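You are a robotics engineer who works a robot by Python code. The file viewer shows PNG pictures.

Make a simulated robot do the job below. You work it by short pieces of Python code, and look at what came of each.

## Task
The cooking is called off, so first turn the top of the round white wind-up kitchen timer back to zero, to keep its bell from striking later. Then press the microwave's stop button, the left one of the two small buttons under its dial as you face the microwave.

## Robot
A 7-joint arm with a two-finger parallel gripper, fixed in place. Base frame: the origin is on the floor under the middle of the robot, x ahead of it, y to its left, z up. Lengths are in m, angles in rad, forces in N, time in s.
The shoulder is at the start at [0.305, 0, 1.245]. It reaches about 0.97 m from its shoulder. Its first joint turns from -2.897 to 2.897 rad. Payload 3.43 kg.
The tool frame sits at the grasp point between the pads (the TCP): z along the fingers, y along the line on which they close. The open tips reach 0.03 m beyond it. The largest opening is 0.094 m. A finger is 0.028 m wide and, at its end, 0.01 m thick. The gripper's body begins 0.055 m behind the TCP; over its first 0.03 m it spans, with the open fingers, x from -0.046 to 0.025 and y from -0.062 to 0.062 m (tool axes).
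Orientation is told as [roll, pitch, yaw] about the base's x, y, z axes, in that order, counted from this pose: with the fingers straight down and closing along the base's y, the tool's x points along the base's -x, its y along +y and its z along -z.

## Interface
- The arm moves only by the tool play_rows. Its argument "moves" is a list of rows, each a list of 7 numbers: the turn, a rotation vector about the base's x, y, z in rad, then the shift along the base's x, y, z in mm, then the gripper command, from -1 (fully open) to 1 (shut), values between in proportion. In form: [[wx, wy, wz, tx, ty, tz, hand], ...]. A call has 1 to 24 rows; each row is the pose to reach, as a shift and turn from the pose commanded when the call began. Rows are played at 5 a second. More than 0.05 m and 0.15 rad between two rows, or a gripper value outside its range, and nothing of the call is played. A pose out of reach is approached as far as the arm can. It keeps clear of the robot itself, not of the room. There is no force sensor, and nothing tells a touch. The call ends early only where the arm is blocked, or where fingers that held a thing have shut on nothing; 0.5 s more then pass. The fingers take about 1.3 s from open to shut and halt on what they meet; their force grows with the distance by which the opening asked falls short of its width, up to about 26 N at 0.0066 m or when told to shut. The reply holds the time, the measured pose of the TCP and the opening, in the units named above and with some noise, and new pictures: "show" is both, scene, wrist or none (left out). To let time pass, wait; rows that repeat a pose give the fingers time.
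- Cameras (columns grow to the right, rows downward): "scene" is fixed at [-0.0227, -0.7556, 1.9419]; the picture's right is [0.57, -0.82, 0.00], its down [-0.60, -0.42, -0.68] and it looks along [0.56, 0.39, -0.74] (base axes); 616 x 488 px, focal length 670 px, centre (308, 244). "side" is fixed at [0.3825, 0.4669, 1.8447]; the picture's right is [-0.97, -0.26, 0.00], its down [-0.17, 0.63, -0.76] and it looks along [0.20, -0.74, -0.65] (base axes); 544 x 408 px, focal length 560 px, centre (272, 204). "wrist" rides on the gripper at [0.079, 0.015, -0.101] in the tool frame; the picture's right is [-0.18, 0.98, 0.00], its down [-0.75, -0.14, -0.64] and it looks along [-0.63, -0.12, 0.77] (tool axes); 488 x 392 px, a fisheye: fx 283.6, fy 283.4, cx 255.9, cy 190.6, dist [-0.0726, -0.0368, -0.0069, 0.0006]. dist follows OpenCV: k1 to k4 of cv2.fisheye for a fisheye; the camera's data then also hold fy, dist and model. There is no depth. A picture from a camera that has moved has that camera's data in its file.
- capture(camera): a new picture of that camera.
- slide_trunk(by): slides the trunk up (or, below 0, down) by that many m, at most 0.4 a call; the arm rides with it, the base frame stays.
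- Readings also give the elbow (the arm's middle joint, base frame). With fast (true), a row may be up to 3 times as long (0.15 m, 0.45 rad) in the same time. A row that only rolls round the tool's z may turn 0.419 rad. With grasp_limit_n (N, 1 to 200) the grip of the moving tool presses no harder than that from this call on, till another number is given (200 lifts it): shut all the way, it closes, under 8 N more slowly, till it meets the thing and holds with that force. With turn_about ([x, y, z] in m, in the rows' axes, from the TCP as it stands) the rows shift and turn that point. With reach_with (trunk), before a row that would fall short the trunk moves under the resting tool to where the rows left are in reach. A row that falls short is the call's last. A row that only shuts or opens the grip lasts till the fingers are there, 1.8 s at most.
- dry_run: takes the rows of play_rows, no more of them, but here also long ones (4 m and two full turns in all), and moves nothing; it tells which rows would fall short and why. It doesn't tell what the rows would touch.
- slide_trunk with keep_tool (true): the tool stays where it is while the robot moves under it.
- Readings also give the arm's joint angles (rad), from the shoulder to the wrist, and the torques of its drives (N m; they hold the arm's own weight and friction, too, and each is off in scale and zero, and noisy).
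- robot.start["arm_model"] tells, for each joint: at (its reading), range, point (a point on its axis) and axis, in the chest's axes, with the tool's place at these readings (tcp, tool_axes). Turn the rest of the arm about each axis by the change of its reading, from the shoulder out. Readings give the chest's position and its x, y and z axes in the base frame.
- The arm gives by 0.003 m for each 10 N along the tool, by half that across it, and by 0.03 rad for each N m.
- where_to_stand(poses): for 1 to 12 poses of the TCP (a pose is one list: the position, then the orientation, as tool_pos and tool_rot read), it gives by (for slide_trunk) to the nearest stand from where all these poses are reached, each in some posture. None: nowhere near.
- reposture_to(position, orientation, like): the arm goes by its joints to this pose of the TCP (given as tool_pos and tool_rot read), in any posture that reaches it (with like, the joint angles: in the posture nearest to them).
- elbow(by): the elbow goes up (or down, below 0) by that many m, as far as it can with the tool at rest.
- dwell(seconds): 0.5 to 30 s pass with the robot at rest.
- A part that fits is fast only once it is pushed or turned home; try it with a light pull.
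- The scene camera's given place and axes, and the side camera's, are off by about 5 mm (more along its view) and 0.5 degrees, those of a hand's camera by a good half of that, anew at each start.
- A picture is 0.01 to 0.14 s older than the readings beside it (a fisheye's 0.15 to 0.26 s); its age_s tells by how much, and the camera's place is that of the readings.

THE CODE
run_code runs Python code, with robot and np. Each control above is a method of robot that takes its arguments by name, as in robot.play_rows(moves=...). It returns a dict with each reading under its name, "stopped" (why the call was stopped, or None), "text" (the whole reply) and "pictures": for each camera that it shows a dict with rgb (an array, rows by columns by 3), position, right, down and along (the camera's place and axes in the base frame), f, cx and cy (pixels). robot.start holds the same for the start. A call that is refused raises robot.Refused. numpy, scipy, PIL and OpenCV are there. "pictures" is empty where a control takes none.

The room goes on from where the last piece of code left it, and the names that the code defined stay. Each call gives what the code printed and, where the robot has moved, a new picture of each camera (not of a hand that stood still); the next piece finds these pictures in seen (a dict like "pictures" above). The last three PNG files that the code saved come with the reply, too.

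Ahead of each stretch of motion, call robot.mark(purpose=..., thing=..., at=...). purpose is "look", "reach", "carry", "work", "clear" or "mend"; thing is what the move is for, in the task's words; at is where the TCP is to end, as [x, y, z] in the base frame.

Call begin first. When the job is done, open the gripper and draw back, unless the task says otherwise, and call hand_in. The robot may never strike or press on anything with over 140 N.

Request:
begin()

```text
The code runs in /workdir/runs/start0.
clock: 0.0
tool_pos: [0.3906, -0.3163, 1.1649]
tool_rot: [0.0, 0.002, -0.002]
grip_width: 0.0939
joint angles: [0.188, 1.782, 1.262, 2.4, 1.201, 1.618, 0.511]
joint torques: [-0.2, 12.1, -7.82, -6.44, 0.02, -0.26, -0.18]
elbow: [0.6804, -0.1121, 1.3417]
trunk travel left (down, up): [-0.36, 0.13]
chest position: [0.3066, -0.0017, 1.2429]
chest axes: [[1.0, 0.0, -0.0014], [0.0, 1.0, 0.0003], [0.0014, -0.0003, 1.0]]
at 0 s; pictures: scene, wrist, side
```

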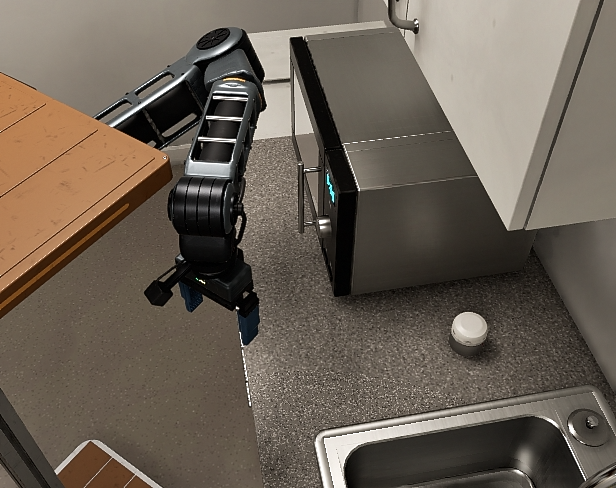

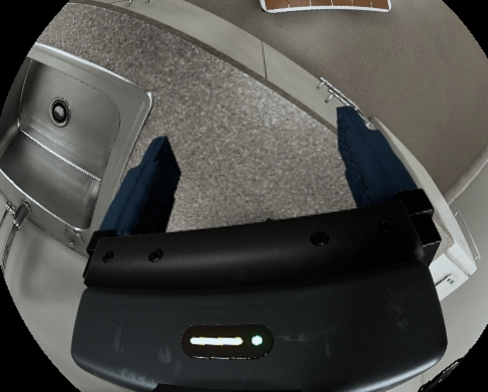

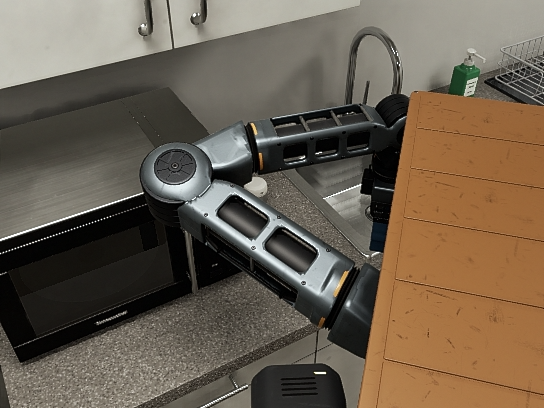

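```python
from PIL import Image
import cv2, json
S=robot.start
print(S.keys())
print(S['text'])
print(S['arm_model'])
for k,p in S['pictures'].items():
    print(k,{a:(b if a!='rgb' else b.shape) for a,b in p.items()})
def crop(p,box,s,name):
    im=Image.fromarray(p['rgb']).crop(box); im=im.resize((im.width*s,im.height*s),Image.BICUBIC); im.save(name)
P=S['pictures']
crop(P['scene'],(430,295,510,375),10,'a.png')
crop(P['scene'],(280,130,380,310),6,'b.png')
crop(P['side'],(170,150,310,310),6,'c.png')
```

```text
dict_keys(['stopped', 'text', 'clock', 'tool_pos', 'tool_rot', 'grip_width', 'joint angles', 'joint torques', 'elbow', 'trunk travel left (down, up)', 'chest position', 'chest axes', 'pictures', 'arm_model'])
clock: 0.0
tool_pos: [0.3906, -0.3163, 1.1649]
tool_rot: [0.0, 0.002, -0.002]
grip_width: 0.0939
joint angles: [0.188, 1.782, 1.262, 2.4, 1.201, 1.618, 0.511]
joint torques: [-0.2, 12.1, -7.82, -6.44, 0.02, -0.26, -0.18]
elbow: [0.6804, -0.1121, 1.3417]
trunk travel left (down, up): [-0.36, 0.13]
chest position: [0.3066, -0.0017, 1.2429]
chest axes: [[1.0, 0.0, -0.0014], [0.0, 1.0, 0.0003], [0.0014, -0.0003, 1.0]]
{'at': [0.18919, 1.78198, 1.26187, 2.39965, 1.20148, 1.61722, 0.51138], 'range': [[-2.86234, 2.86234], [-1.46608, 2.16421], [-2.56563, 2.56563], [0.03491, 2.56563], [-2.86234, 2.86234], [-2.00713, 2.00713], [-3.00197, 3.00197]], 'point': [[-0.0019, 0.0005, 0.1013], [-0.0018, 0.0004, 0.0013], [0.1142, -0.0218, 0.0268], [0.3755, -0.1097, 0.0979], [0.2942, -0.197, 0.1172], [0.0826, -0.3156, 0.1282], [0.0827, -0.3157, 0.0582]], 'axis': [[0.0014, -0.0003, -1.0], [-0.1881, -0.9821, 0.0001], [0.96, -0.1839, 0.211], [0.1402, -0.3364, -0.9312], [-0.8714, -0.4885, 0.0453], [0.489, -0.8723, 0.0012], [0.0015, -0.0005, -1.0]], 'slides': [False, False, False, False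, False, False, False], 'tcp': [0.0829, -0.3157, -0.0768], 'tool_axes': [[-1.0, 0.0004, -0.0015], [0.0004, 1.0, -0.0005], [0.0015, -0.0005, -1.0]]}
scene {'position': array([-0.0227, -0.7556,  1.9419]), 'right': array([ 0.5691, -0.8222,  0.    ]), 'down': array([-0.605 , -0.4188, -0.6771]), 'along': array([ 0.5568,  0.3854, -0.7358]), 'f': 670.4, 'cx': 308.0, 'cy': 244.0, 'age_s': 0.052, 'rgb': (488, 616, 3)}
wrist {'position': array([ 0.312 , -0.3024,  1.2645]), 'right': array([1.853e-01, 9.827e-01, 2.000e-04]), 'down': array([ 0.7545, -0.1423,  0.6407]), 'along': array([ 0.6296, -0.1186, -0.7678]), 'f': 283.6, 'cx': 255.9, 'cy': 190.6, 'fy': 283.4, 'dist': array([-0.0726, -0.0368, -0.0069,  0.0006]), 'model': 'fisheye', 'age_s': 0.244, 'rgb': (392, 488, 3)}
side {'position': array([0.3825, 0.4669, 1.8447]), 'right': array([-0.9664, -0.257 ,  0.    ]), 'down': array([-0.1664,  0.6255, -0.7623]), 'along': array([ 0.1959, -0.7367, -0.6473]), 'f': 560.5, 'cx': 272.0, 'cy': 204.0, 'age_s': 0.032, 'rgb': (408, 544, 3)}
at 0 s; pictures: a.png, b.png, c.png
```

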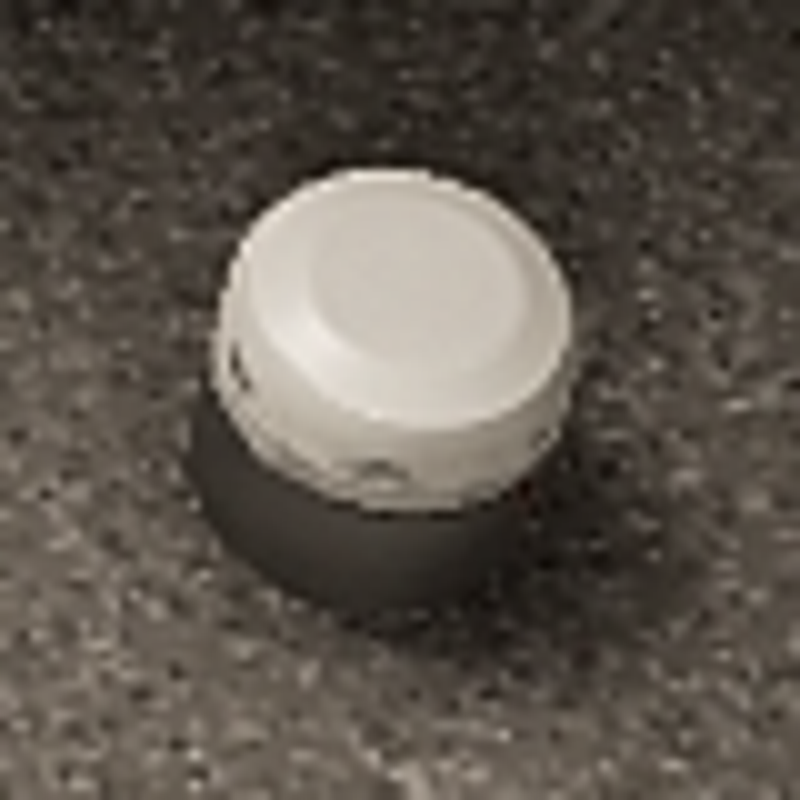

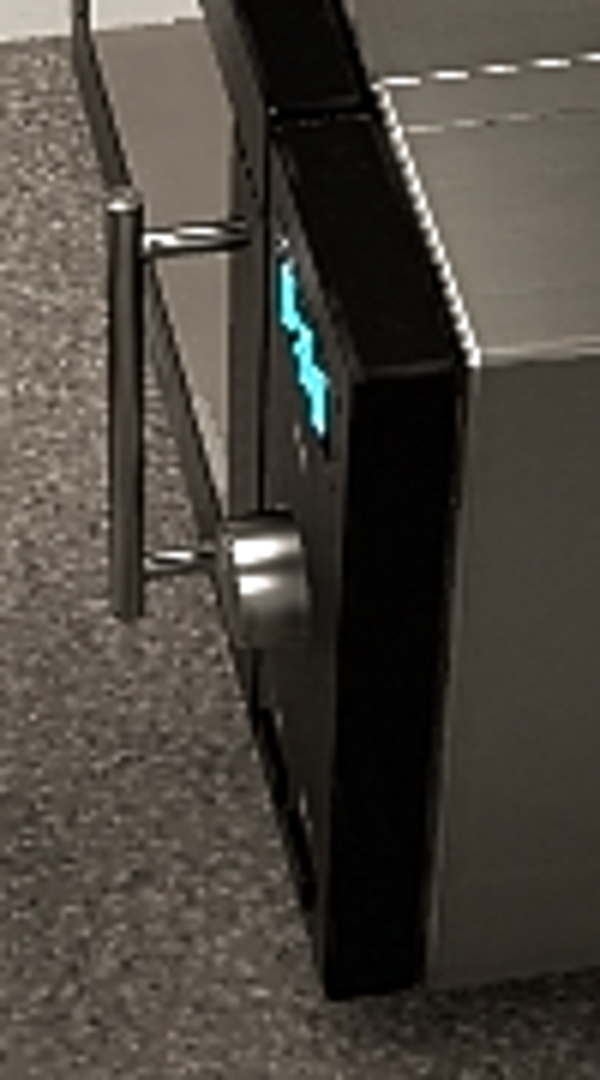

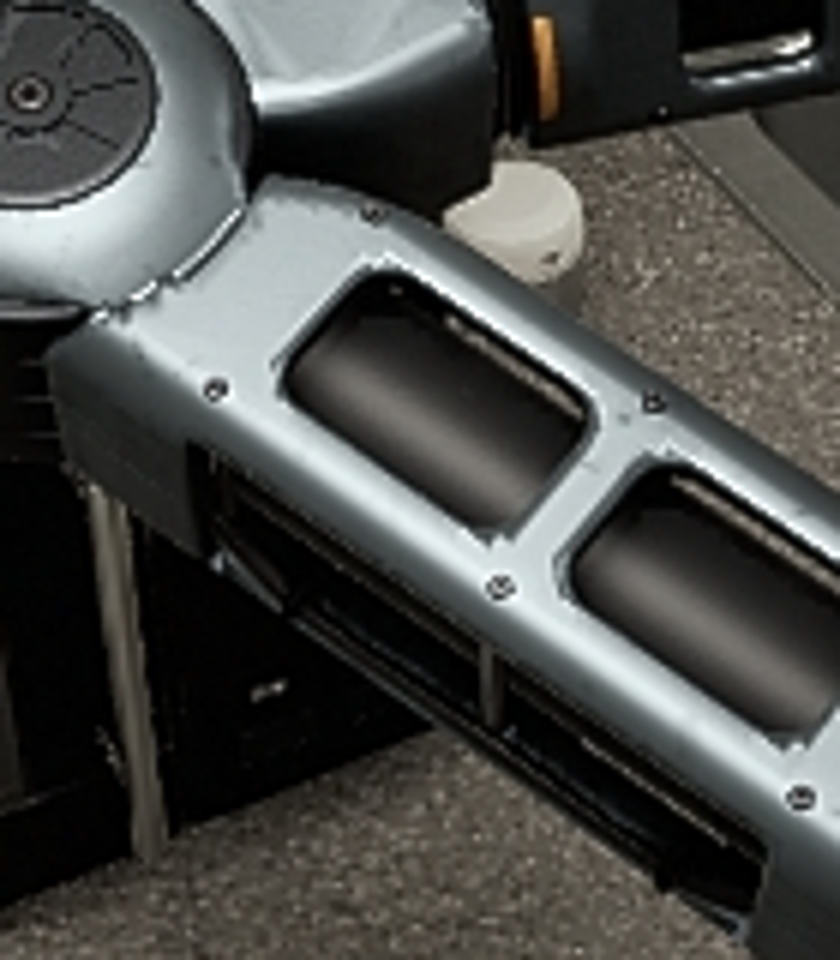

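```python
from scipy.spatial.transform import Rotation as Rot
def ray(p,u,v):
    if p.get('model')=='fisheye':
        K=np.array([[p['f'],0,p['cx']],[0,p['fy'],p['cy']],[0,0,1]])
        xy=cv2.fisheye.undistortPoints(np.array([[[u,v]]],float),K,np.array(p['dist'],float))[0,0]
    else: xy=[(u-p['cx'])/p['f'],(v-p['cy'])/p['f']]
    d=np.array(p['right'])*xy[0]+np.array(p['down'])*xy[1]+np.array(p['along'])
    return np.array(p['position']),d/np.linalg.norm(d)
def proj(p,X):
    X=np.atleast_2d(X)-p['position']
    c=np.stack([X@p['right'],X@p['down'],X@p['along']],1)
    if p.get('model')=='fisheye':
        r=np.hypot(c[:,0],c[:,1]); th=np.arctan2(r,c[:,2]); k=p['dist']
        td=th*(1+k[0]*th**2+k[1]*th**4+k[2]*th**6+k[3]*th**8)
        return np.stack([p['cx']+p['f']*td*c[:,0]/r,p['cy']+p['fy']*td*c[:,1]/r],1)
    return np.stack([p['cx']+p['f']*c[:,0]/c[:,2],p['cy']+p['f']*c[:,1]/c[:,2]],1)
def tri(*rs):
    A=np.zeros((3,3));b=np.zeros(3)
    for o,d in rs:
        M=np.eye(3)-np.outer(d,d);A+=M;b+=M@o
    X=np.linalg.solve(A,b)
    return X,[float(np.linalg.norm(np.cross(X-o,d))) for o,d in rs]
def onp(r,ax,val):
    o,d=r; return o+d*(val-o[ax])/d[ax]
np.set_printoptions(precision=4,suppress=True,linewidth=150)
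sc,sd=P['scene'],P['side']
print('timer top',tri(ray(sc,471.5,322.5),ray(sd,254.2,181.7)))
print('handle bottom',tri(ray(sc,301,232.5),ray(sd,195,293)))
print('mw back right top',tri(ray(sc,480,178),ray(sd,167,88)))
print('mw back left? ', proj(sc,[0.39,-0.316,1.165]))
for z in (0.9,0.92,0.95):
    print(z,'mw fr bottom',onp(ray(sc,334.5,296),2,z),'br',onp(ray(sc,530,270),2,z),'side fl',onp(ray(sd,22,362),2,z),'timer base',onp(ray(sc,465,343),2,z),'edge',onp(ray(sc,248,400),2,z))
Image.fromarray(sc['rgb']).resize((1232,976),Image.BICUBIC).save('a.png')
Image.fromarray(sd['rgb']).resize((1360,1020),Image.BICUBIC).save('b.png')
```

```text
timer top (array([ 0.713 , -0.5945,  0.9776]), [0.002763702990974145, 0.002763702990974325])
handle bottom (array([ 0.7275, -0.2182,  0.9716]), [0.0014733716682159626, 0.001473371668216106])
mw back right top (array([ 0.8541, -0.5189,  1.2239]), [0.03891886945416736, 0.0389188694541674])
mw back left?  [[220.5992 307.7016]]
0.9 mw fr bottom [ 0.6809 -0.3321  0.9   ] br [ 0.9641 -0.6231  0.9   ] side fl [ 1.018  -0.0215  0.9   ] timer base [ 0.7262 -0.5923  0.9   ] edge [ 0.4031 -0.334   0.9   ]
0.92 mw fr bottom [ 0.6674 -0.3402  0.92  ] br [ 0.9452 -0.6257  0.92  ] side fl [ 1.0046 -0.0112  0.92  ] timer base [ 0.7118 -0.5954  0.92  ] edge [ 0.3949 -0.342   0.92  ]
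0.95 mw fr bottom [ 0.6472 -0.3524  0.95  ] br [ 0.9168 -0.6295  0.95  ] side fl [0.9844 0.0043 0.95  ] timer base [ 0.6902 -0.6001  0.95  ] edge [ 0.3827 -0.3542  0.95  ]
at 0 s; pictures: a.png, b.png
```

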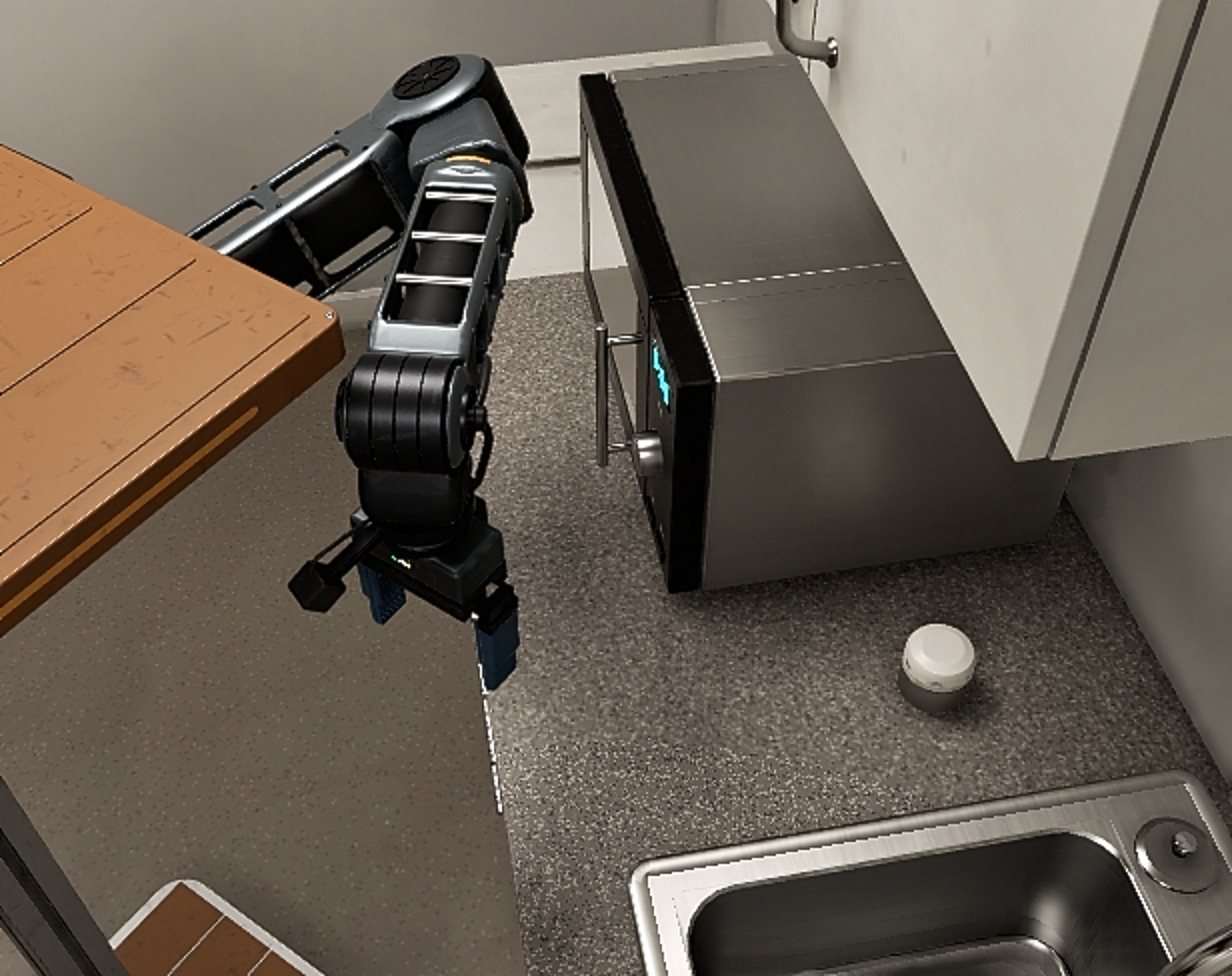

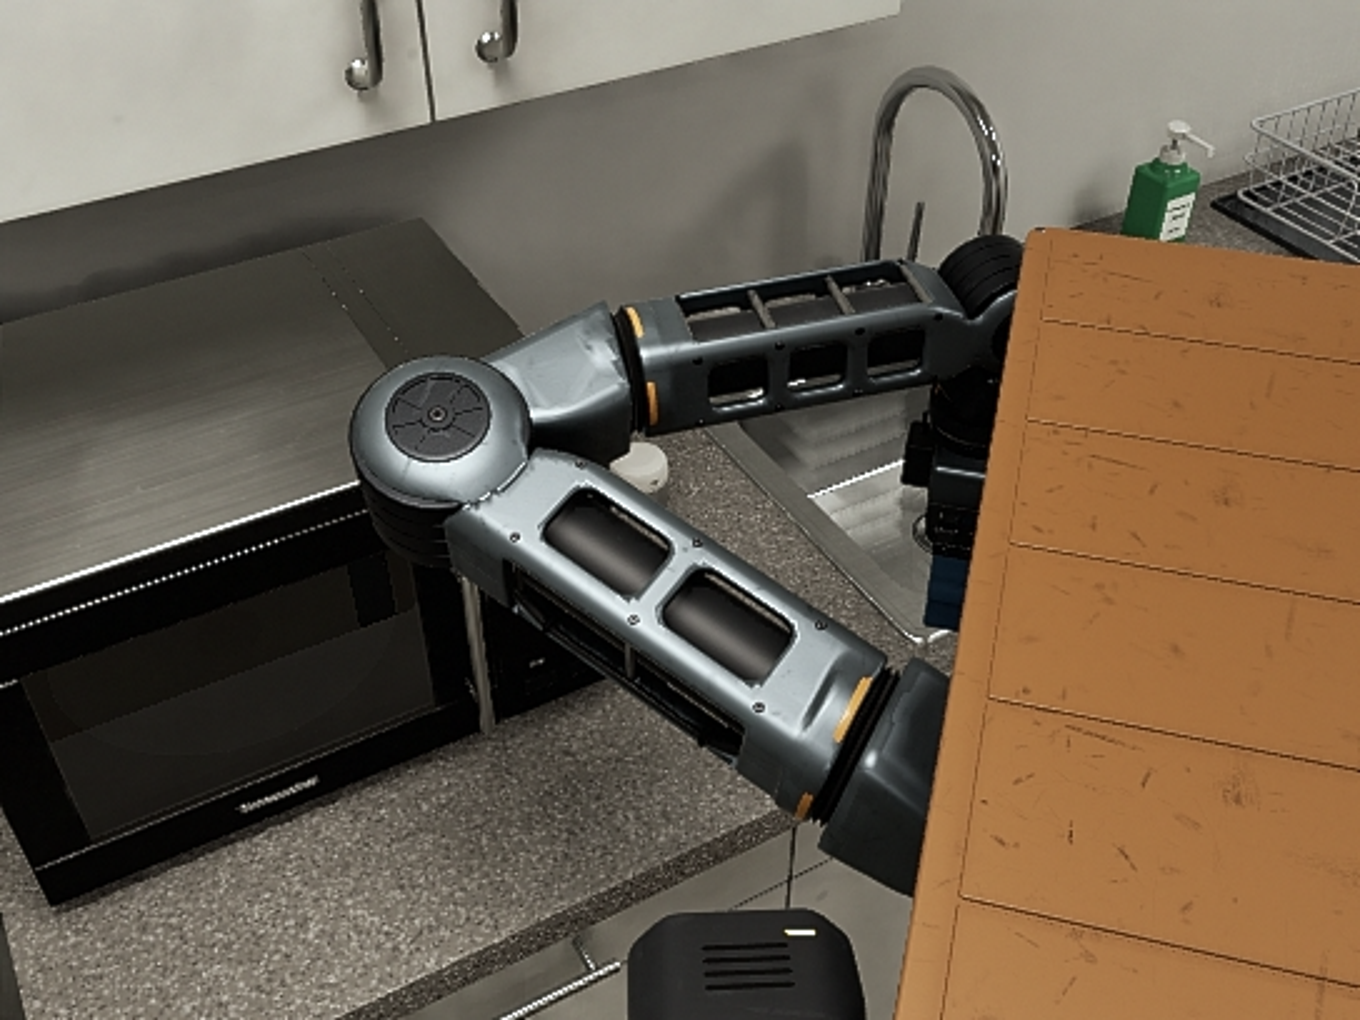

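```python
print('cab corner',tri(ray(sc,508,230),ray(sd,360,6)))
print('cab handle base',tri(ray(sc,415,26),ray(sd,196,18)),tri(ray(sc,415,26),ray(sd,144,29)))
print('mw front-left bottom?',)
def onvert(r,xy):
    o,d=r; t=((np.array(xy)-o[:2])@d[:2])/(d[:2]@d[:2]); return o+t*d
print('mw top fr',onvert(ray(sc,339.5,191.5),[0.6674,-0.3402]))
for z in(1.15,1.18,1.2,1.22):
    print(z,onp(ray(sc,339.5,191.5),2,z),onp(ray(sc,290,37),2,z),onp(ray(sd,167.5,87),2,z),onp(ray(sc,398,27),2,z))
print('sink corner',tri(ray(sc,318,434),ray(sd,369,258),ray(P['wrist'],153,94)))
print('faucet top',onvert(ray(sd,372,28),[0.55,-0.95]))
AM=S['arm_model']
def fk(q,chest=None):
    chest=np.array(S['chest position']) if chest is None else np.array(chest)
    C=np.array(S['chest axes']).T
    R=np.eye(3);t=np.zeros(3);pts=[]
    for i in range(7):
        p=np.array(AM['point'][i]);a=np.array(AM['axis'][i]);a=a/np.linalg.norm(a)
        pts.append(R@p+t)
        Ri=Rot.from_rotvec(a*(q[i]-AM['at'][i])).as_matrix()
        t=t+R@(p-Ri@p);R=R@Ri
    pts.append(R@np.array(AM['tcp'])+t)
    return np.array(pts)@C.T+chest, C@R@np.array(AM['tool_axes']).T
print(fk(S['joint angles']))
r=robot.dry_run(moves=[[0,0,-0.78,270,-230,-100,-1],[0,0,-0.78,322,-278,-130,-1],[0,0,-0.78,322,-278,-185,-1]])
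print(r['text'])
print(robot.where_to_stand(poses=[[0.713,-0.595,0.98,0,0,-0.78]])['text'])
```

```text
cab corner (array([ 0.5005, -0.6488,  1.4253]), [0.0042411499499405425, 0.004241149949940385])
cab handle base (array([ 0.7471, -0.3992,  1.4703]), [0.0013046672332595107, 0.0013046672332594654]) (array([ 0.8241, -0.3689,  1.4409]), [0.01379871291503605, 0.013798712915036222])
mw front-left bottom?
mw top fr [ 0.6675 -0.3404  1.195 ]
1.15 [ 0.7091 -0.3154  1.15  ] [1.0723 0.0514 1.15  ] [ 0.9671 -0.6991  1.15  ] [ 1.2481 -0.1263  1.15  ]
1.18 [ 0.6813 -0.332   1.18  ] [1.0308 0.0208 1.18  ] [ 0.9419 -0.6487  1.18  ] [ 1.1999 -0.1501  1.18  ]
1.2 [ 0.6629 -0.3432  1.2   ] [1.0031 0.0005 1.2   ] [ 0.925  -0.6152  1.2   ] [ 1.1678 -0.166   1.2   ]
1.22 [ 0.6444 -0.3543  1.22  ] [ 0.9755 -0.0199  1.22  ] [ 0.9082 -0.5816  1.22  ] [ 1.1357 -0.1819  1.22  ]
sink corner (array([ 0.4064, -0.4692,  0.9098]), [0.00931684861634691, 0.007499190887579616, 0.004023577068788078])
faucet top [ 0.4925 -0.9545  1.2524]
(array([[ 0.3048, -0.0012,  1.3442],
       [ 0.3048, -0.0013,  1.2442],
       [ 0.4209, -0.0234,  1.2695],
       [ 0.6824, -0.111 ,  1.3402],
       [ 0.6012, -0.1984,  1.3596],
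       [ 0.3897, -0.3172,  1.3708],
       [ 0.3897, -0.3172,  1.3008],
       [ 0.3898, -0.317 ,  1.1658]]), array([[-1.    , -0.0008,  0.0007],
       [-0.0008,  1.    ,  0.0008],
       [-0.0007,  0.0008, -1.    ]]))
every row is in reach
by: 0.0
at 0 s; pictures: scene, wrist, side
```

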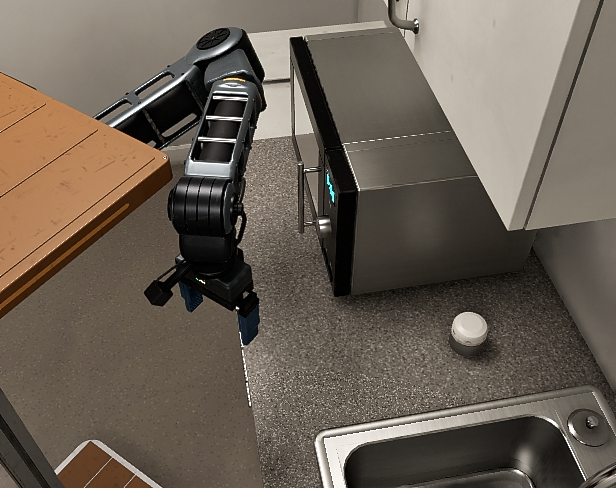

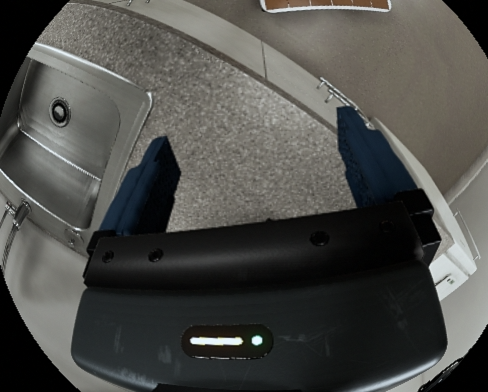

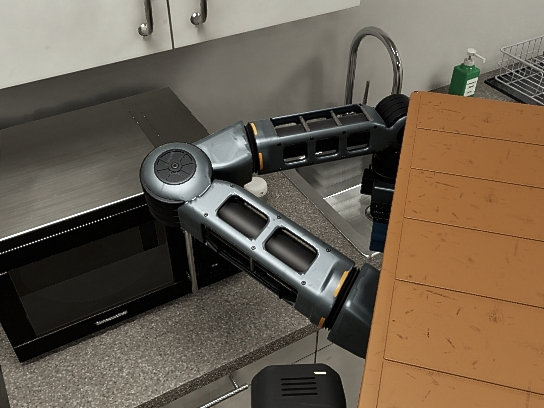

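```python
from scipy.optimize import least_squares
R0=np.diag([-1.,1,-1])
def Rrpy(rpy): return Rot.from_euler('xyz',rpy).as_matrix()@R0
lo,hi=np.array(AM['range']).T
def ik(pos,R,q0,q3=None,dz=0):
    ch=np.array(S['chest position'])+[0,0,dz]
    def f(q):
        p,Rq=fk(q,ch)
        e=[*(p[-1]-pos)*10,*Rot.from_matrix(Rq@R.T).as_rotvec()*2]
        if q3 is not None: e.append((q[2]-q3)*.3)
        return np.r_[e,0.003*(q-q0)]
    s=least_squares(f,np.clip(q0,lo+1e-3,hi-1e-3),bounds=(lo,hi))
    return s.x,np.linalg.norm(s.fun[:6])
lv=np.array([0.7031,0.7111,0]); nv=np.array([0.7111,-0.7031,0]); zv=np.array([0,0,1.])
MC=np.array([0.6674,-0.3402,0])
def K(p): p=np.atleast_2d(p)-MC; return np.stack([p@nv,p@lv,p[:,2]],1)
print('cab',K([0.5005,-0.6488,1.4253]),'timer',K([0.713,-0.5945,0.978]))
def dbox(P_,a,b):
    k=K(P_); return np.linalg.norm(np.maximum(np.maximum(np.array(a)-k,k-np.array(b)),0),axis=1).min()
def clear(q,dz=0,ch=None):
    p,R=fk(q,np.array(S['chest position'])+[0,0,dz] if ch is None else ch)
    pts=np.vstack([np.linspace(p[a],p[b],20) for a,b in((1,3),(3,4),(4,5),(5,6))])
    return round(dbox(pts,[0,0,.92],[.4,.49,1.195]),3),round(dbox(pts,[.095,-.34,1.42],[.5,1,2.2]),3),p[3]
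q0=np.array(S['joint angles'])
for dz in(0,0.06,0.12):
  for q3 in(1.3,1.6,2.0,2.3,2.5):
    q,e=ik(np.array([0.713,-0.595,0.985]),Rrpy([0,0,-0.78]),np.array([.6,1.6,q3,.7,1.2,1.5,0]),q3,dz)
    print(dz,q3,q,round(e,4),clear(q,dz))
```

```text
cab [[ 0.0983 -0.3368  1.4253]] timer [[ 0.2112 -0.1488  0.978 ]]
0 1.3 [0.5751 1.3745 1.3001 0.869  1.8955 1.6453 2.5163] 0.0 (np.float64(0.003), np.float64(0.23), array([ 0.6176, -0.2489,  1.1759]))
0 1.6 [0.5596 1.5016 1.6    0.869  1.6048 1.5039 2.4907] 0.0 (np.float64(0.011), np.float64(0.219), array([ 0.6246, -0.2476,  1.2152]))
0 2.0 [0.5985 1.6682 1.9999 0.869  1.2098 1.3145 2.5223] 0.0 (np.float64(0.057), np.float64(0.183), array([ 0.6173, -0.2574,  1.2672]))
0 2.3 [0.6674 1.7724 2.2999 0.8689 0.9046 1.1928 2.5945] 0.0 (np.float64(0.087), np.float64(0.159), array([ 0.6008, -0.2716,  1.2994]))
0 2.5 [0.7282 1.8267 2.4998 0.8689 0.6956 1.1282 2.6629] 0.0 (np.float64(0.104), np.float64(0.148), array([ 0.586 , -0.2833,  1.3159]))
0.06 1.3 [0.5978 1.2958 1.3001 0.8103 1.9541 1.5701 2.5509] 0.0 (np.float64(0.011), np.float64(0.23), array([ 0.6064, -0.2522,  1.2049]))
0.06 1.6 [0.5832 1.4131 1.6001 0.8103 1.6655 1.4413 2.5194] 0.0 (np.float64(0.028), np.float64(0.209), array([ 0.6152, -0.2528,  1.2398]))
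0.06 2.0 [0.6196 1.5686 2.     0.8103 1.2668 1.263  2.5386] 0.0 (np.float64(0.069), np.float64(0.173), array([ 0.6121, -0.2641,  1.2871]))
0.06 2.3 [0.6843 1.6675 2.2999 0.8103 0.9533 1.1442 2.6017] 0.0 (np.float64(0.095), np.float64(0.149), array([ 0.599 , -0.2789,  1.3172]))
0.06 2.5 [0.7416 1.7195 2.4998 0.8102 0.7361 1.0795 2.6657] 0.0 (np.float64(0.11), np.float64(0.137), array([ 0.5862, -0.2907,  1.333 ]))
0.12 1.3 [0.6445 1.2307 1.3001 0.696  1.9923 1.4763 2.6075] 0.0 (np.float64(0.031), np.float64(0.216), array([ 0.5885, -0.2616,  1.2396]))
0.12 1.6 [0.6319 1.33   1.6001 0.696  1.705  1.3682 2.5763] 0.0 (np.float64(0.049), np.float64(0.196), array([ 0.5972, -0.2637,  1.267 ]))
0.12 2.0 [0.6634 1.4627 2.     0.696  1.3027 1.2154 2.587 ] 0.0 (np.float64(0.082), np.float64(0.164), array([ 0.5971, -0.2748,  1.3046]))
0.12 2.3 [0.7196 1.5485 2.2999 0.6959 0.9829 1.1106 2.639 ] 0.0 (np.float64(0.104), np.float64(0.143), array([ 0.5881, -0.2882,  1.3292]))
0.12 2.5 [0.7695 1.5942 2.4998 0.6959 0.76   1.0525 2.6944] 0.0 (np.float64(0.116), np.float64(0.132), array([ 0.5783, -0.2988,  1.3424]))
at 0 s; pictures: none, as the robot has not moved
```

```python
def avg(cam,n=8):
    ps=[robot.capture(camera=cam) for _ in range(n)]
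    p=dict(ps[-1]['pictures'][cam]); p['rgb']=np.mean([x['pictures'][cam]['rgb'].astype(float) for x in ps],0)
    print('clock',ps[-1].get('clock'))
    return p
def crop(p,box,s,name,g=1.0,rot=False):
    a=(np.clip(np.array(p['rgb'],float)/255,0,1)**g*255).astype(np.uint8)
    im=Image.fromarray(a).crop(box); im=im.resize((im.width*s,im.height*s),Image.BICUBIC)
    if rot: im=im.rotate(180)
    im.save(name)
sc0=avg('scene',12); sd0=avg('side',12)
crop(sc0,(440,303,500,363),14,'a.png',0.7)
crop(sd0,(235,168,280,213),16,'b.png',0.8)
crop(sc0,(300,200,360,305),9,'c.png',0.5)
```

```text
clock None
clock None
at 0 s; pictures: a.png, b.png, c.png
```

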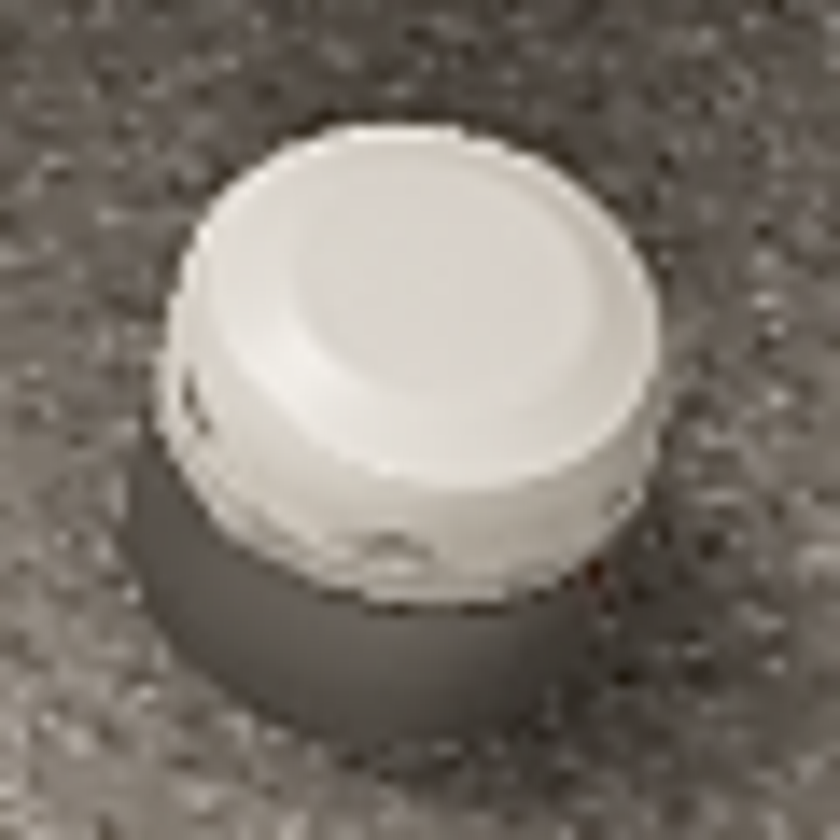

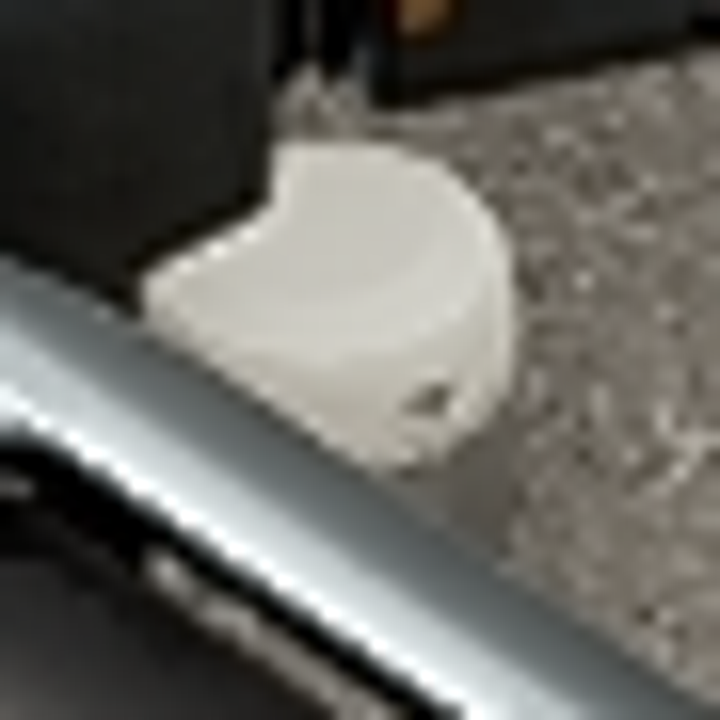

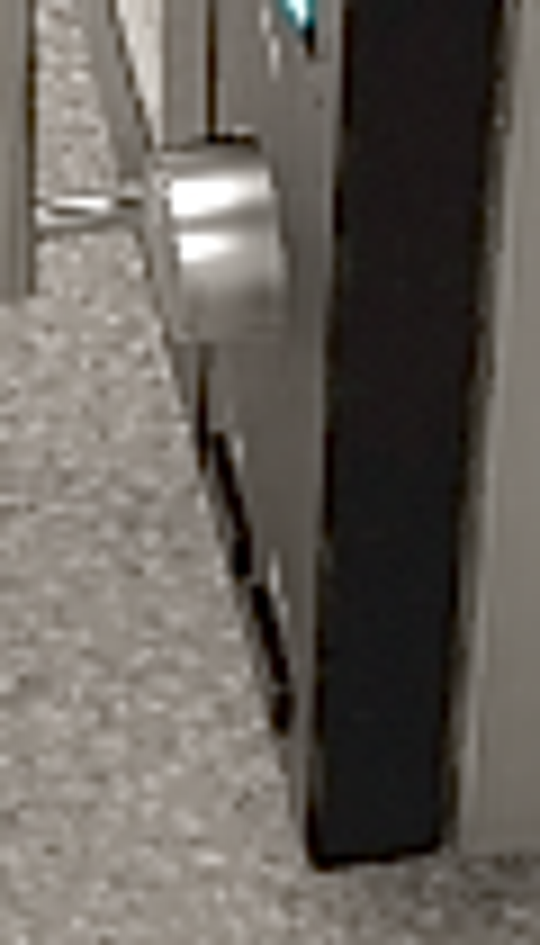

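```python
def px(box,s,x,y): return box[0]+x/s-0.5, box[1]+y/s-0.5
bA=(440,303);bB=(235,168)
print(tri(ray(sc0,*px(bA,14,445,280)),ray(sd0,*px(bB,16,325,228))))
T=tri(ray(sc0,*px(bA,14,445,280)),ray(sd0,*px(bB,16,325,228)))[0]
Ts=onp(ray(sc0,*px(bA,14,445,280)),2,T[2]);Td=onp(ray(sd0,*px(bB,16,325,228)),2,T[2]);print(Ts,Td)
def oncyl(r,c,R):
    o,d=r;a=d[:2]@d[:2];w=o[:2]-c[:2];b=2*w@d[:2];cc=w@w-R*R
    D=max(b*b-4*a*cc,0);t=(-b-np.sqrt(D))/(2*a);X=o+t*d
    return round(np.degrees(np.arctan2(X[1]-c[1],X[0]-c[0]))%360,1),round(X[2],4)
for nm,xy in dict(n1=(195,405),n2=(390,548),n3=(620,497),red=(595,572),seam=(410,605),bot=(370,745),sh=(430,485)).items():
    print(nm,oncyl(ray(sc0,*px(bA,14,*xy)),Ts,0.031))
print('side n',oncyl(ray(sd0,*px(bB,16,428,398)),Td,0.031))
def overlay(p,box,s,name,circles=(),pts=(),g=0.7,rot=False):
    a=(np.clip(np.array(p['rgb'],float)/255,0,1)**g*255).astype(np.uint8)
    im=Image.fromarray(a).crop(box); im=np.array(im.resize((im.width*s,im.height*s),Image.BICUBIC))
    for c,R,z in circles:
        th=np.linspace(0,2*np.pi,73);X=np.stack([c[0]+R*np.cos(th),c[1]+R*np.sin(th),z+0*th],1)
        for u in (proj(p,X)-box[:2]+.5)*s: cv2.circle(im,(int(u[0]),int(u[1])),1,(0,255,0),-1)
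    for X in pts:
        u=((proj(p,X)-box[:2]+.5)*s)[0]; cv2.circle(im,(int(u[0]),int(u[1])),3,(255,0,255),-1)
    im=Image.fromarray(im)
    if rot: im=im.rotate(180)
    im.save(name)
overlay(sc0,(440,303,500,363),14,'a.png',[(Ts,.019,T[2]),(Ts,.031,T[2]-.03),(Ts,.031,T[2]-.058)])
```

```text
(array([ 0.7117, -0.5943,  0.9783]), [0.003232888585931262, 0.0032328885859311315])
[ 0.7157 -0.5947  0.9783] [ 0.7085 -0.5913  0.9783]
n1 (np.float64(139.0), np.float64(0.9621))
n2 (np.float64(197.9), np.float64(0.9625))
n3 (np.float64(256.5), np.float64(0.9641))
red (np.float64(256.6), np.float64(0.9475))
seam (np.float64(206.1), np.float64(0.9514))
bot (np.float64(206.9), np.float64(0.9197))
sh (np.float64(202.3), np.float64(0.9771))
side n (np.float64(136.7), np.float64(0.9654))
at 0 s; pictures: a.png
```

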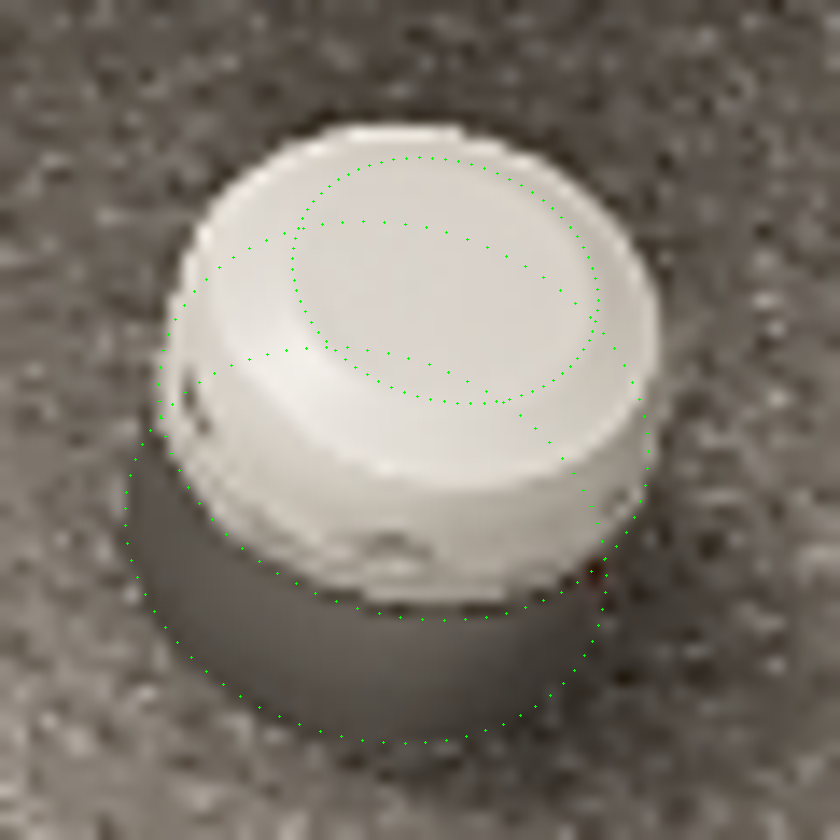

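```python
T=np.array([0.713,-0.594,0.978])
yaw0=np.radians(-28)
A1=np.array([T[0]+0.065*np.cos(np.radians(150)),T[1]+0.065*np.sin(np.radians(150)),1.035])
for q3 in (2.2,2.35):
    q1,e=ik(A1,Rrpy([0,0,yaw0]),np.array([.6,1.8,q3,1.1,1.0,1.3,2.2]),q3)
    print(A1,q1,e)
    for s in np.linspace(0,1,11):
        q=q0+(q1-q0)*s;p,R=fk(q)
        print(round(s,1),p[-1],K(p[-1])[0],R[:,2],clear(q))
```

```text
[ 0.6567 -0.5615  1.035 ] [0.5457 1.9368 2.2    1.2551 0.9759 1.147  2.0814] 2.7818983548691678e-06
0.0 [ 0.3898 -0.317   1.1658] [-0.2137 -0.1787  1.1658] [ 0.0007  0.0008 -1.    ] (np.float64(0.209), np.float64(0.249), array([ 0.6824, -0.111 ,  1.3402]))
0.1 [ 0.3939 -0.3466  1.154 ] [-0.19   -0.1968  1.154 ] [-0.0542  0.0613 -0.9967] (np.float64(0.206), np.float64(0.233), array([ 0.6773, -0.1252,  1.3429]))
0.2 [ 0.4023 -0.3764  1.1391] [-0.1631 -0.2121  1.1391] [-0.1013  0.1062 -0.9892] (np.float64(0.192), np.float64(0.217), array([ 0.6718, -0.1388,  1.3454]))
0.3 [ 0.4156 -0.4058  1.1219] [-0.133  -0.2237  1.1219] [-0.1391  0.1353 -0.981 ] (np.float64(0.176), np.float64(0.204), array([ 0.6659, -0.1519,  1.3479]))
0.4 [ 0.4341 -0.4342  1.1032] [-0.0998 -0.2308  1.1032] [-0.1657  0.149  -0.9749] (np.float64(0.162), np.float64(0.189), array([ 0.6596, -0.1644,  1.3504]))
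0.5 [ 0.4582 -0.461   1.0841] [-0.0638 -0.233   1.0841] [-0.1792  0.1485 -0.9725] (np.float64(0.149), np.float64(0.174), array([ 0.6531, -0.1764,  1.3529]))
0.6 [ 0.488  -0.4859  1.066 ] [-0.0251 -0.2297  1.066 ] [-0.1779  0.1355 -0.9747] (np.float64(0.139), np.float64(0.163), array([ 0.6463, -0.1878,  1.3555]))
0.7 [ 0.5233 -0.5085  1.0503] [ 0.0159 -0.221   1.0503] [-0.1601  0.112  -0.9807] (np.float64(0.131), np.float64(0.154), array([ 0.6393, -0.1986,  1.3581]))
0.8 [ 0.5638 -0.5286  1.0389] [ 0.0588 -0.2068  1.0389] [-0.1246  0.0803 -0.9889] (np.float64(0.128), np.float64(0.145), array([ 0.632 , -0.2089,  1.3609]))
0.9 [ 0.6086 -0.5462  1.0332] [ 0.1031 -0.1879  1.0332] [-0.0712  0.0424 -0.9966] (np.float64(0.127), np.float64(0.135), array([ 0.6246, -0.2186,  1.3639]))
1.0 [ 0.6567 -0.5615  1.035 ] [ 0.148  -0.1649  1.035 ] [-0.  0. -1.] (np.float64(0.128), np.float64(0.124), array([ 0.617 , -0.2277,  1.367 ]))
[ 0.6567 -0.5615  1.035 ] [0.6049 2.0011 2.35   1.2551 0.827  1.073  2.1468] 2.9377176641835376e-06
0.0 [ 0.3898 -0.317   1.1658] [-0.2137 -0.1787  1.1658] [ 0.0007  0.0008 -1.    ] (np.float64(0.209), np.float64(0.249), array([ 0.6824, -0.111 ,  1.3402]))
0.1 [ 0.3909 -0.344   1.1507] [-0.194  -0.1971  1.1507] [-0.059   0.0821 -0.9949] (np.float64(0.206), np.float64(0.232), array([ 0.676 , -0.1274,  1.3448]))
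0.2 [ 0.3966 -0.3715  1.1328] [-0.1706 -0.2127  1.1328] [-0.1113  0.1437 -0.9833] (np.float64(0.192), np.float64(0.217), array([ 0.6691, -0.143 ,  1.3493]))
0.3 [ 0.4076 -0.3991  1.1129] [-0.1433 -0.2246  1.1129] [-0.1544  0.1843 -0.9707] (np.float64(0.176), np.float64(0.203), array([ 0.6616, -0.1578,  1.3537]))
0.4 [ 0.4245 -0.4263  1.0918] [-0.1121 -0.232   1.0918] [-0.1861  0.2041 -0.9611] (np.float64(0.162), np.float64(0.191), array([ 0.6537, -0.1718,  1.3581]))
0.5 [ 0.448  -0.4526  1.071 ] [-0.077  -0.2342  1.071 ] [-0.2035  0.2043 -0.9575] (np.float64(0.15), np.float64(0.178), array([ 0.6454, -0.185 ,  1.3626]))
0.6 [ 0.4782 -0.4776  1.0521] [-0.038  -0.2308  1.0521] [-0.2041  0.1873 -0.9609] (np.float64(0.142), np.float64(0.167), array([ 0.6368, -0.1974,  1.3672]))
0.7 [ 0.5149 -0.5011  1.037 ] [ 0.0047 -0.2216  1.037 ] [-0.1852  0.1556 -0.9703] (np.float64(0.137), np.float64(0.155), array([ 0.6278, -0.209 ,  1.3719]))
0.8 [ 0.5577 -0.5229  1.0278] [ 0.0504 -0.207   1.0278] [-0.1452  0.1121 -0.983 ] (np.float64(0.135), np.float64(0.144), array([ 0.6186, -0.2197,  1.3768]))
0.9 [ 0.6055 -0.543   1.0265] [ 0.0986 -0.1877  1.0265] [-0.0832  0.0594 -0.9948] (np.float64(0.137), np.float64(0.131), array([ 0.6092, -0.2297,  1.382 ]))
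1.0 [ 0.6567 -0.5615  1.035 ] [ 0.148  -0.1649  1.035 ] [ 0.  0. -1.] (np.float64(0.141), np.float64(0.116), array([ 0.5995, -0.2388,  1.3873]))
at 0 s; pictures: none, as the robot has not moved
```

```python
q1,e=ik(A1,Rrpy([0,0,yaw0]),np.array([.6,1.8,2.25,1.1,1.0,1.3,2.2]),2.25)
robot.mark(purpose="reach",thing="top of the kitchen timer",at=[0.713,-0.594,0.985])
r=robot.reposture_to(position=A1.tolist(),orientation=[0,0,float(yaw0)],like=q1.tolist())
print(r['text']); last=r
print(clear(r['joint angles'],ch=r['chest position']))
w1=avg('wrist',10)
u=proj(w1,[T[0],T[1],0.955])[0];print(u)
b=(int(u[0])-70,int(u[1])-70,int(u[0])+70,int(u[1])+70)
crop(w1,b,7,'a.png',0.8,rot=True)
```

```text
clock: 3.4
tool_pos: [0.6568, -0.5618, 1.0349]
tool_rot: [0.002, 0.0, -0.491]
grip_width: 0.0939
joint angles: [0.546, 1.941, 2.199, 1.26, 0.977, 1.148, 2.075]
joint torques: [0.24, 19.13, -7.25, -8.03, -0.1, -0.25, -0.07]
elbow: [0.6151, -0.226, 1.3699]
trunk travel left (down, up): [-0.36, 0.13]
chest position: [0.3067, -0.0022, 1.2433]
chest axes: [[1.0, 0.0, -0.0015], [0.0, 1.0, 0.0007], [0.0015, -0.0007, 1.0]]
(np.float64(0.13), np.float64(0.123), array([ 0.6165, -0.2281,  1.369 ]))
clock None
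[268.3904 183.2797]
at 3 s; pictures: scene, wrist, side, a.png
```

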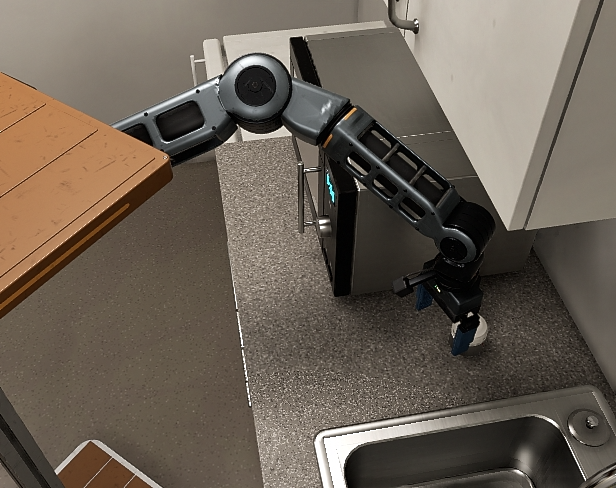

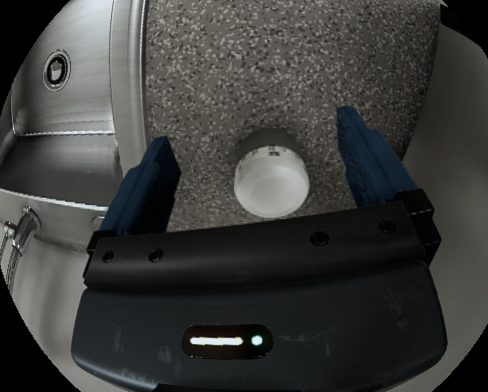

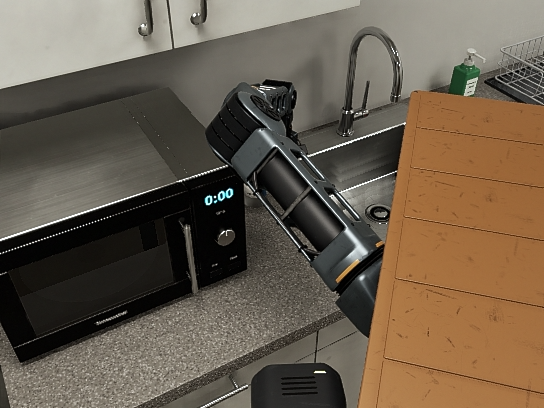

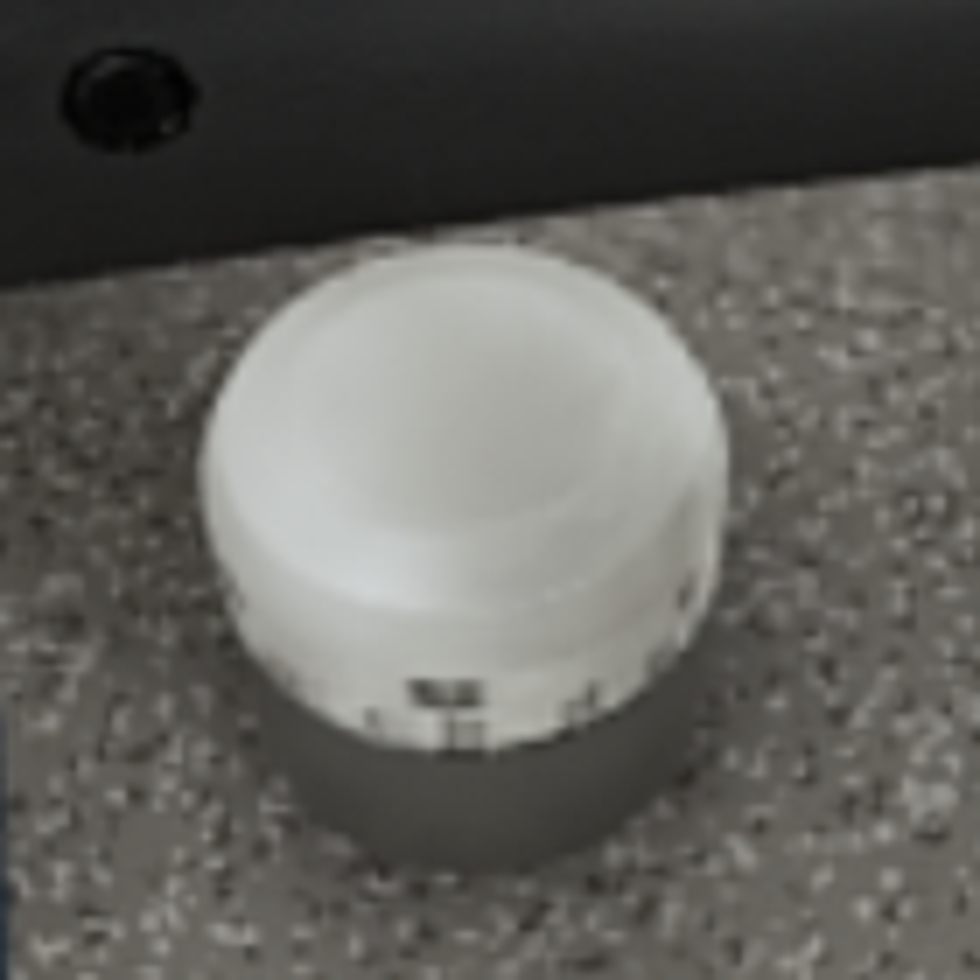

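```python
w1=avg('wrist',30)
print({k:v for k,v in w1.items() if k!='rgb'})
print(b)
# top flat centre
uc=(b[0]+(980-465)/7-.5,b[1]+(980-405)/7-.5)
print(tri(ray(w1,*uc),ray(sc0,*px(bA,14,445,280)),ray(sd0,*px(bB,16,325,228))), onp(ray(w1,*uc),2,0.978))
Tw=onp(ray(w1,*uc),2,0.98)
overlay(w1,b,7,'a.png',[(Tw,.019,0.98),(Tw,.031,0.95),(Tw,.031,0.92)],rot=True)
def unwrap(p,c,R,a0,a1,z0,z1,sc_=12000):
    a=np.radians(np.linspace(a0,a1,int(np.radians(a1-a0)*R*sc_)));z=np.linspace(z1,z0,int((z1-z0)*sc_))
    A,Z=np.meshgrid(a,z);X=np.stack([c[0]+R*np.cos(A),c[1]+R*np.sin(A),Z],-1)
    uv=proj(p,X.reshape(-1,3)).reshape(*A.shape,2).astype(np.float32)
    return cv2.remap(np.array(p['rgb'],np.float32),uv[...,0],uv[...,1],cv2.INTER_LANCZOS4)
def sv(a,name,l=None,h=None):
    l=a.min() if l is None else l;h=a.max() if h is None else h
    Image.fromarray((np.clip((a-l)/(h-l),0,1)*255).astype(np.uint8)).save(name)
sv(unwrap(w1,Tw,.031,60,220,.94,.975),'b.png')
sv(cv2.resize(w1['rgb'][140:175,245:305][::-1,::-1].astype(np.float32),None,fx=18,fy=18,interpolation=cv2.INTER_LANCZOS4),'c.png')
```

```text
clock None
{'position': array([ 0.5942, -0.5125,  1.1356]), 'right': array([0.6238, 0.7816, 0.0013]), 'down': array([ 0.5984, -0.4785,  0.6426]), 'along': array([ 0.5029, -0.4   , -0.7662]), 'f': 283.6, 'cx': 255.9, 'cy': 190.6, 'fy': 283.4, 'dist': array([-0.0726, -0.0368, -0.0069,  0.0006]), 'model': 'fisheye', 'age_s': 0.22}
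(198, 113, 338, 253)
(array([ 0.7114, -0.5928,  0.9769]), [0.0036888782548124294, 0.004797959461342974, 0.002362730642812572]) [ 0.7076 -0.5885  0.978 ]
at 3 s; pictures: a.png, b.png, c.png
```

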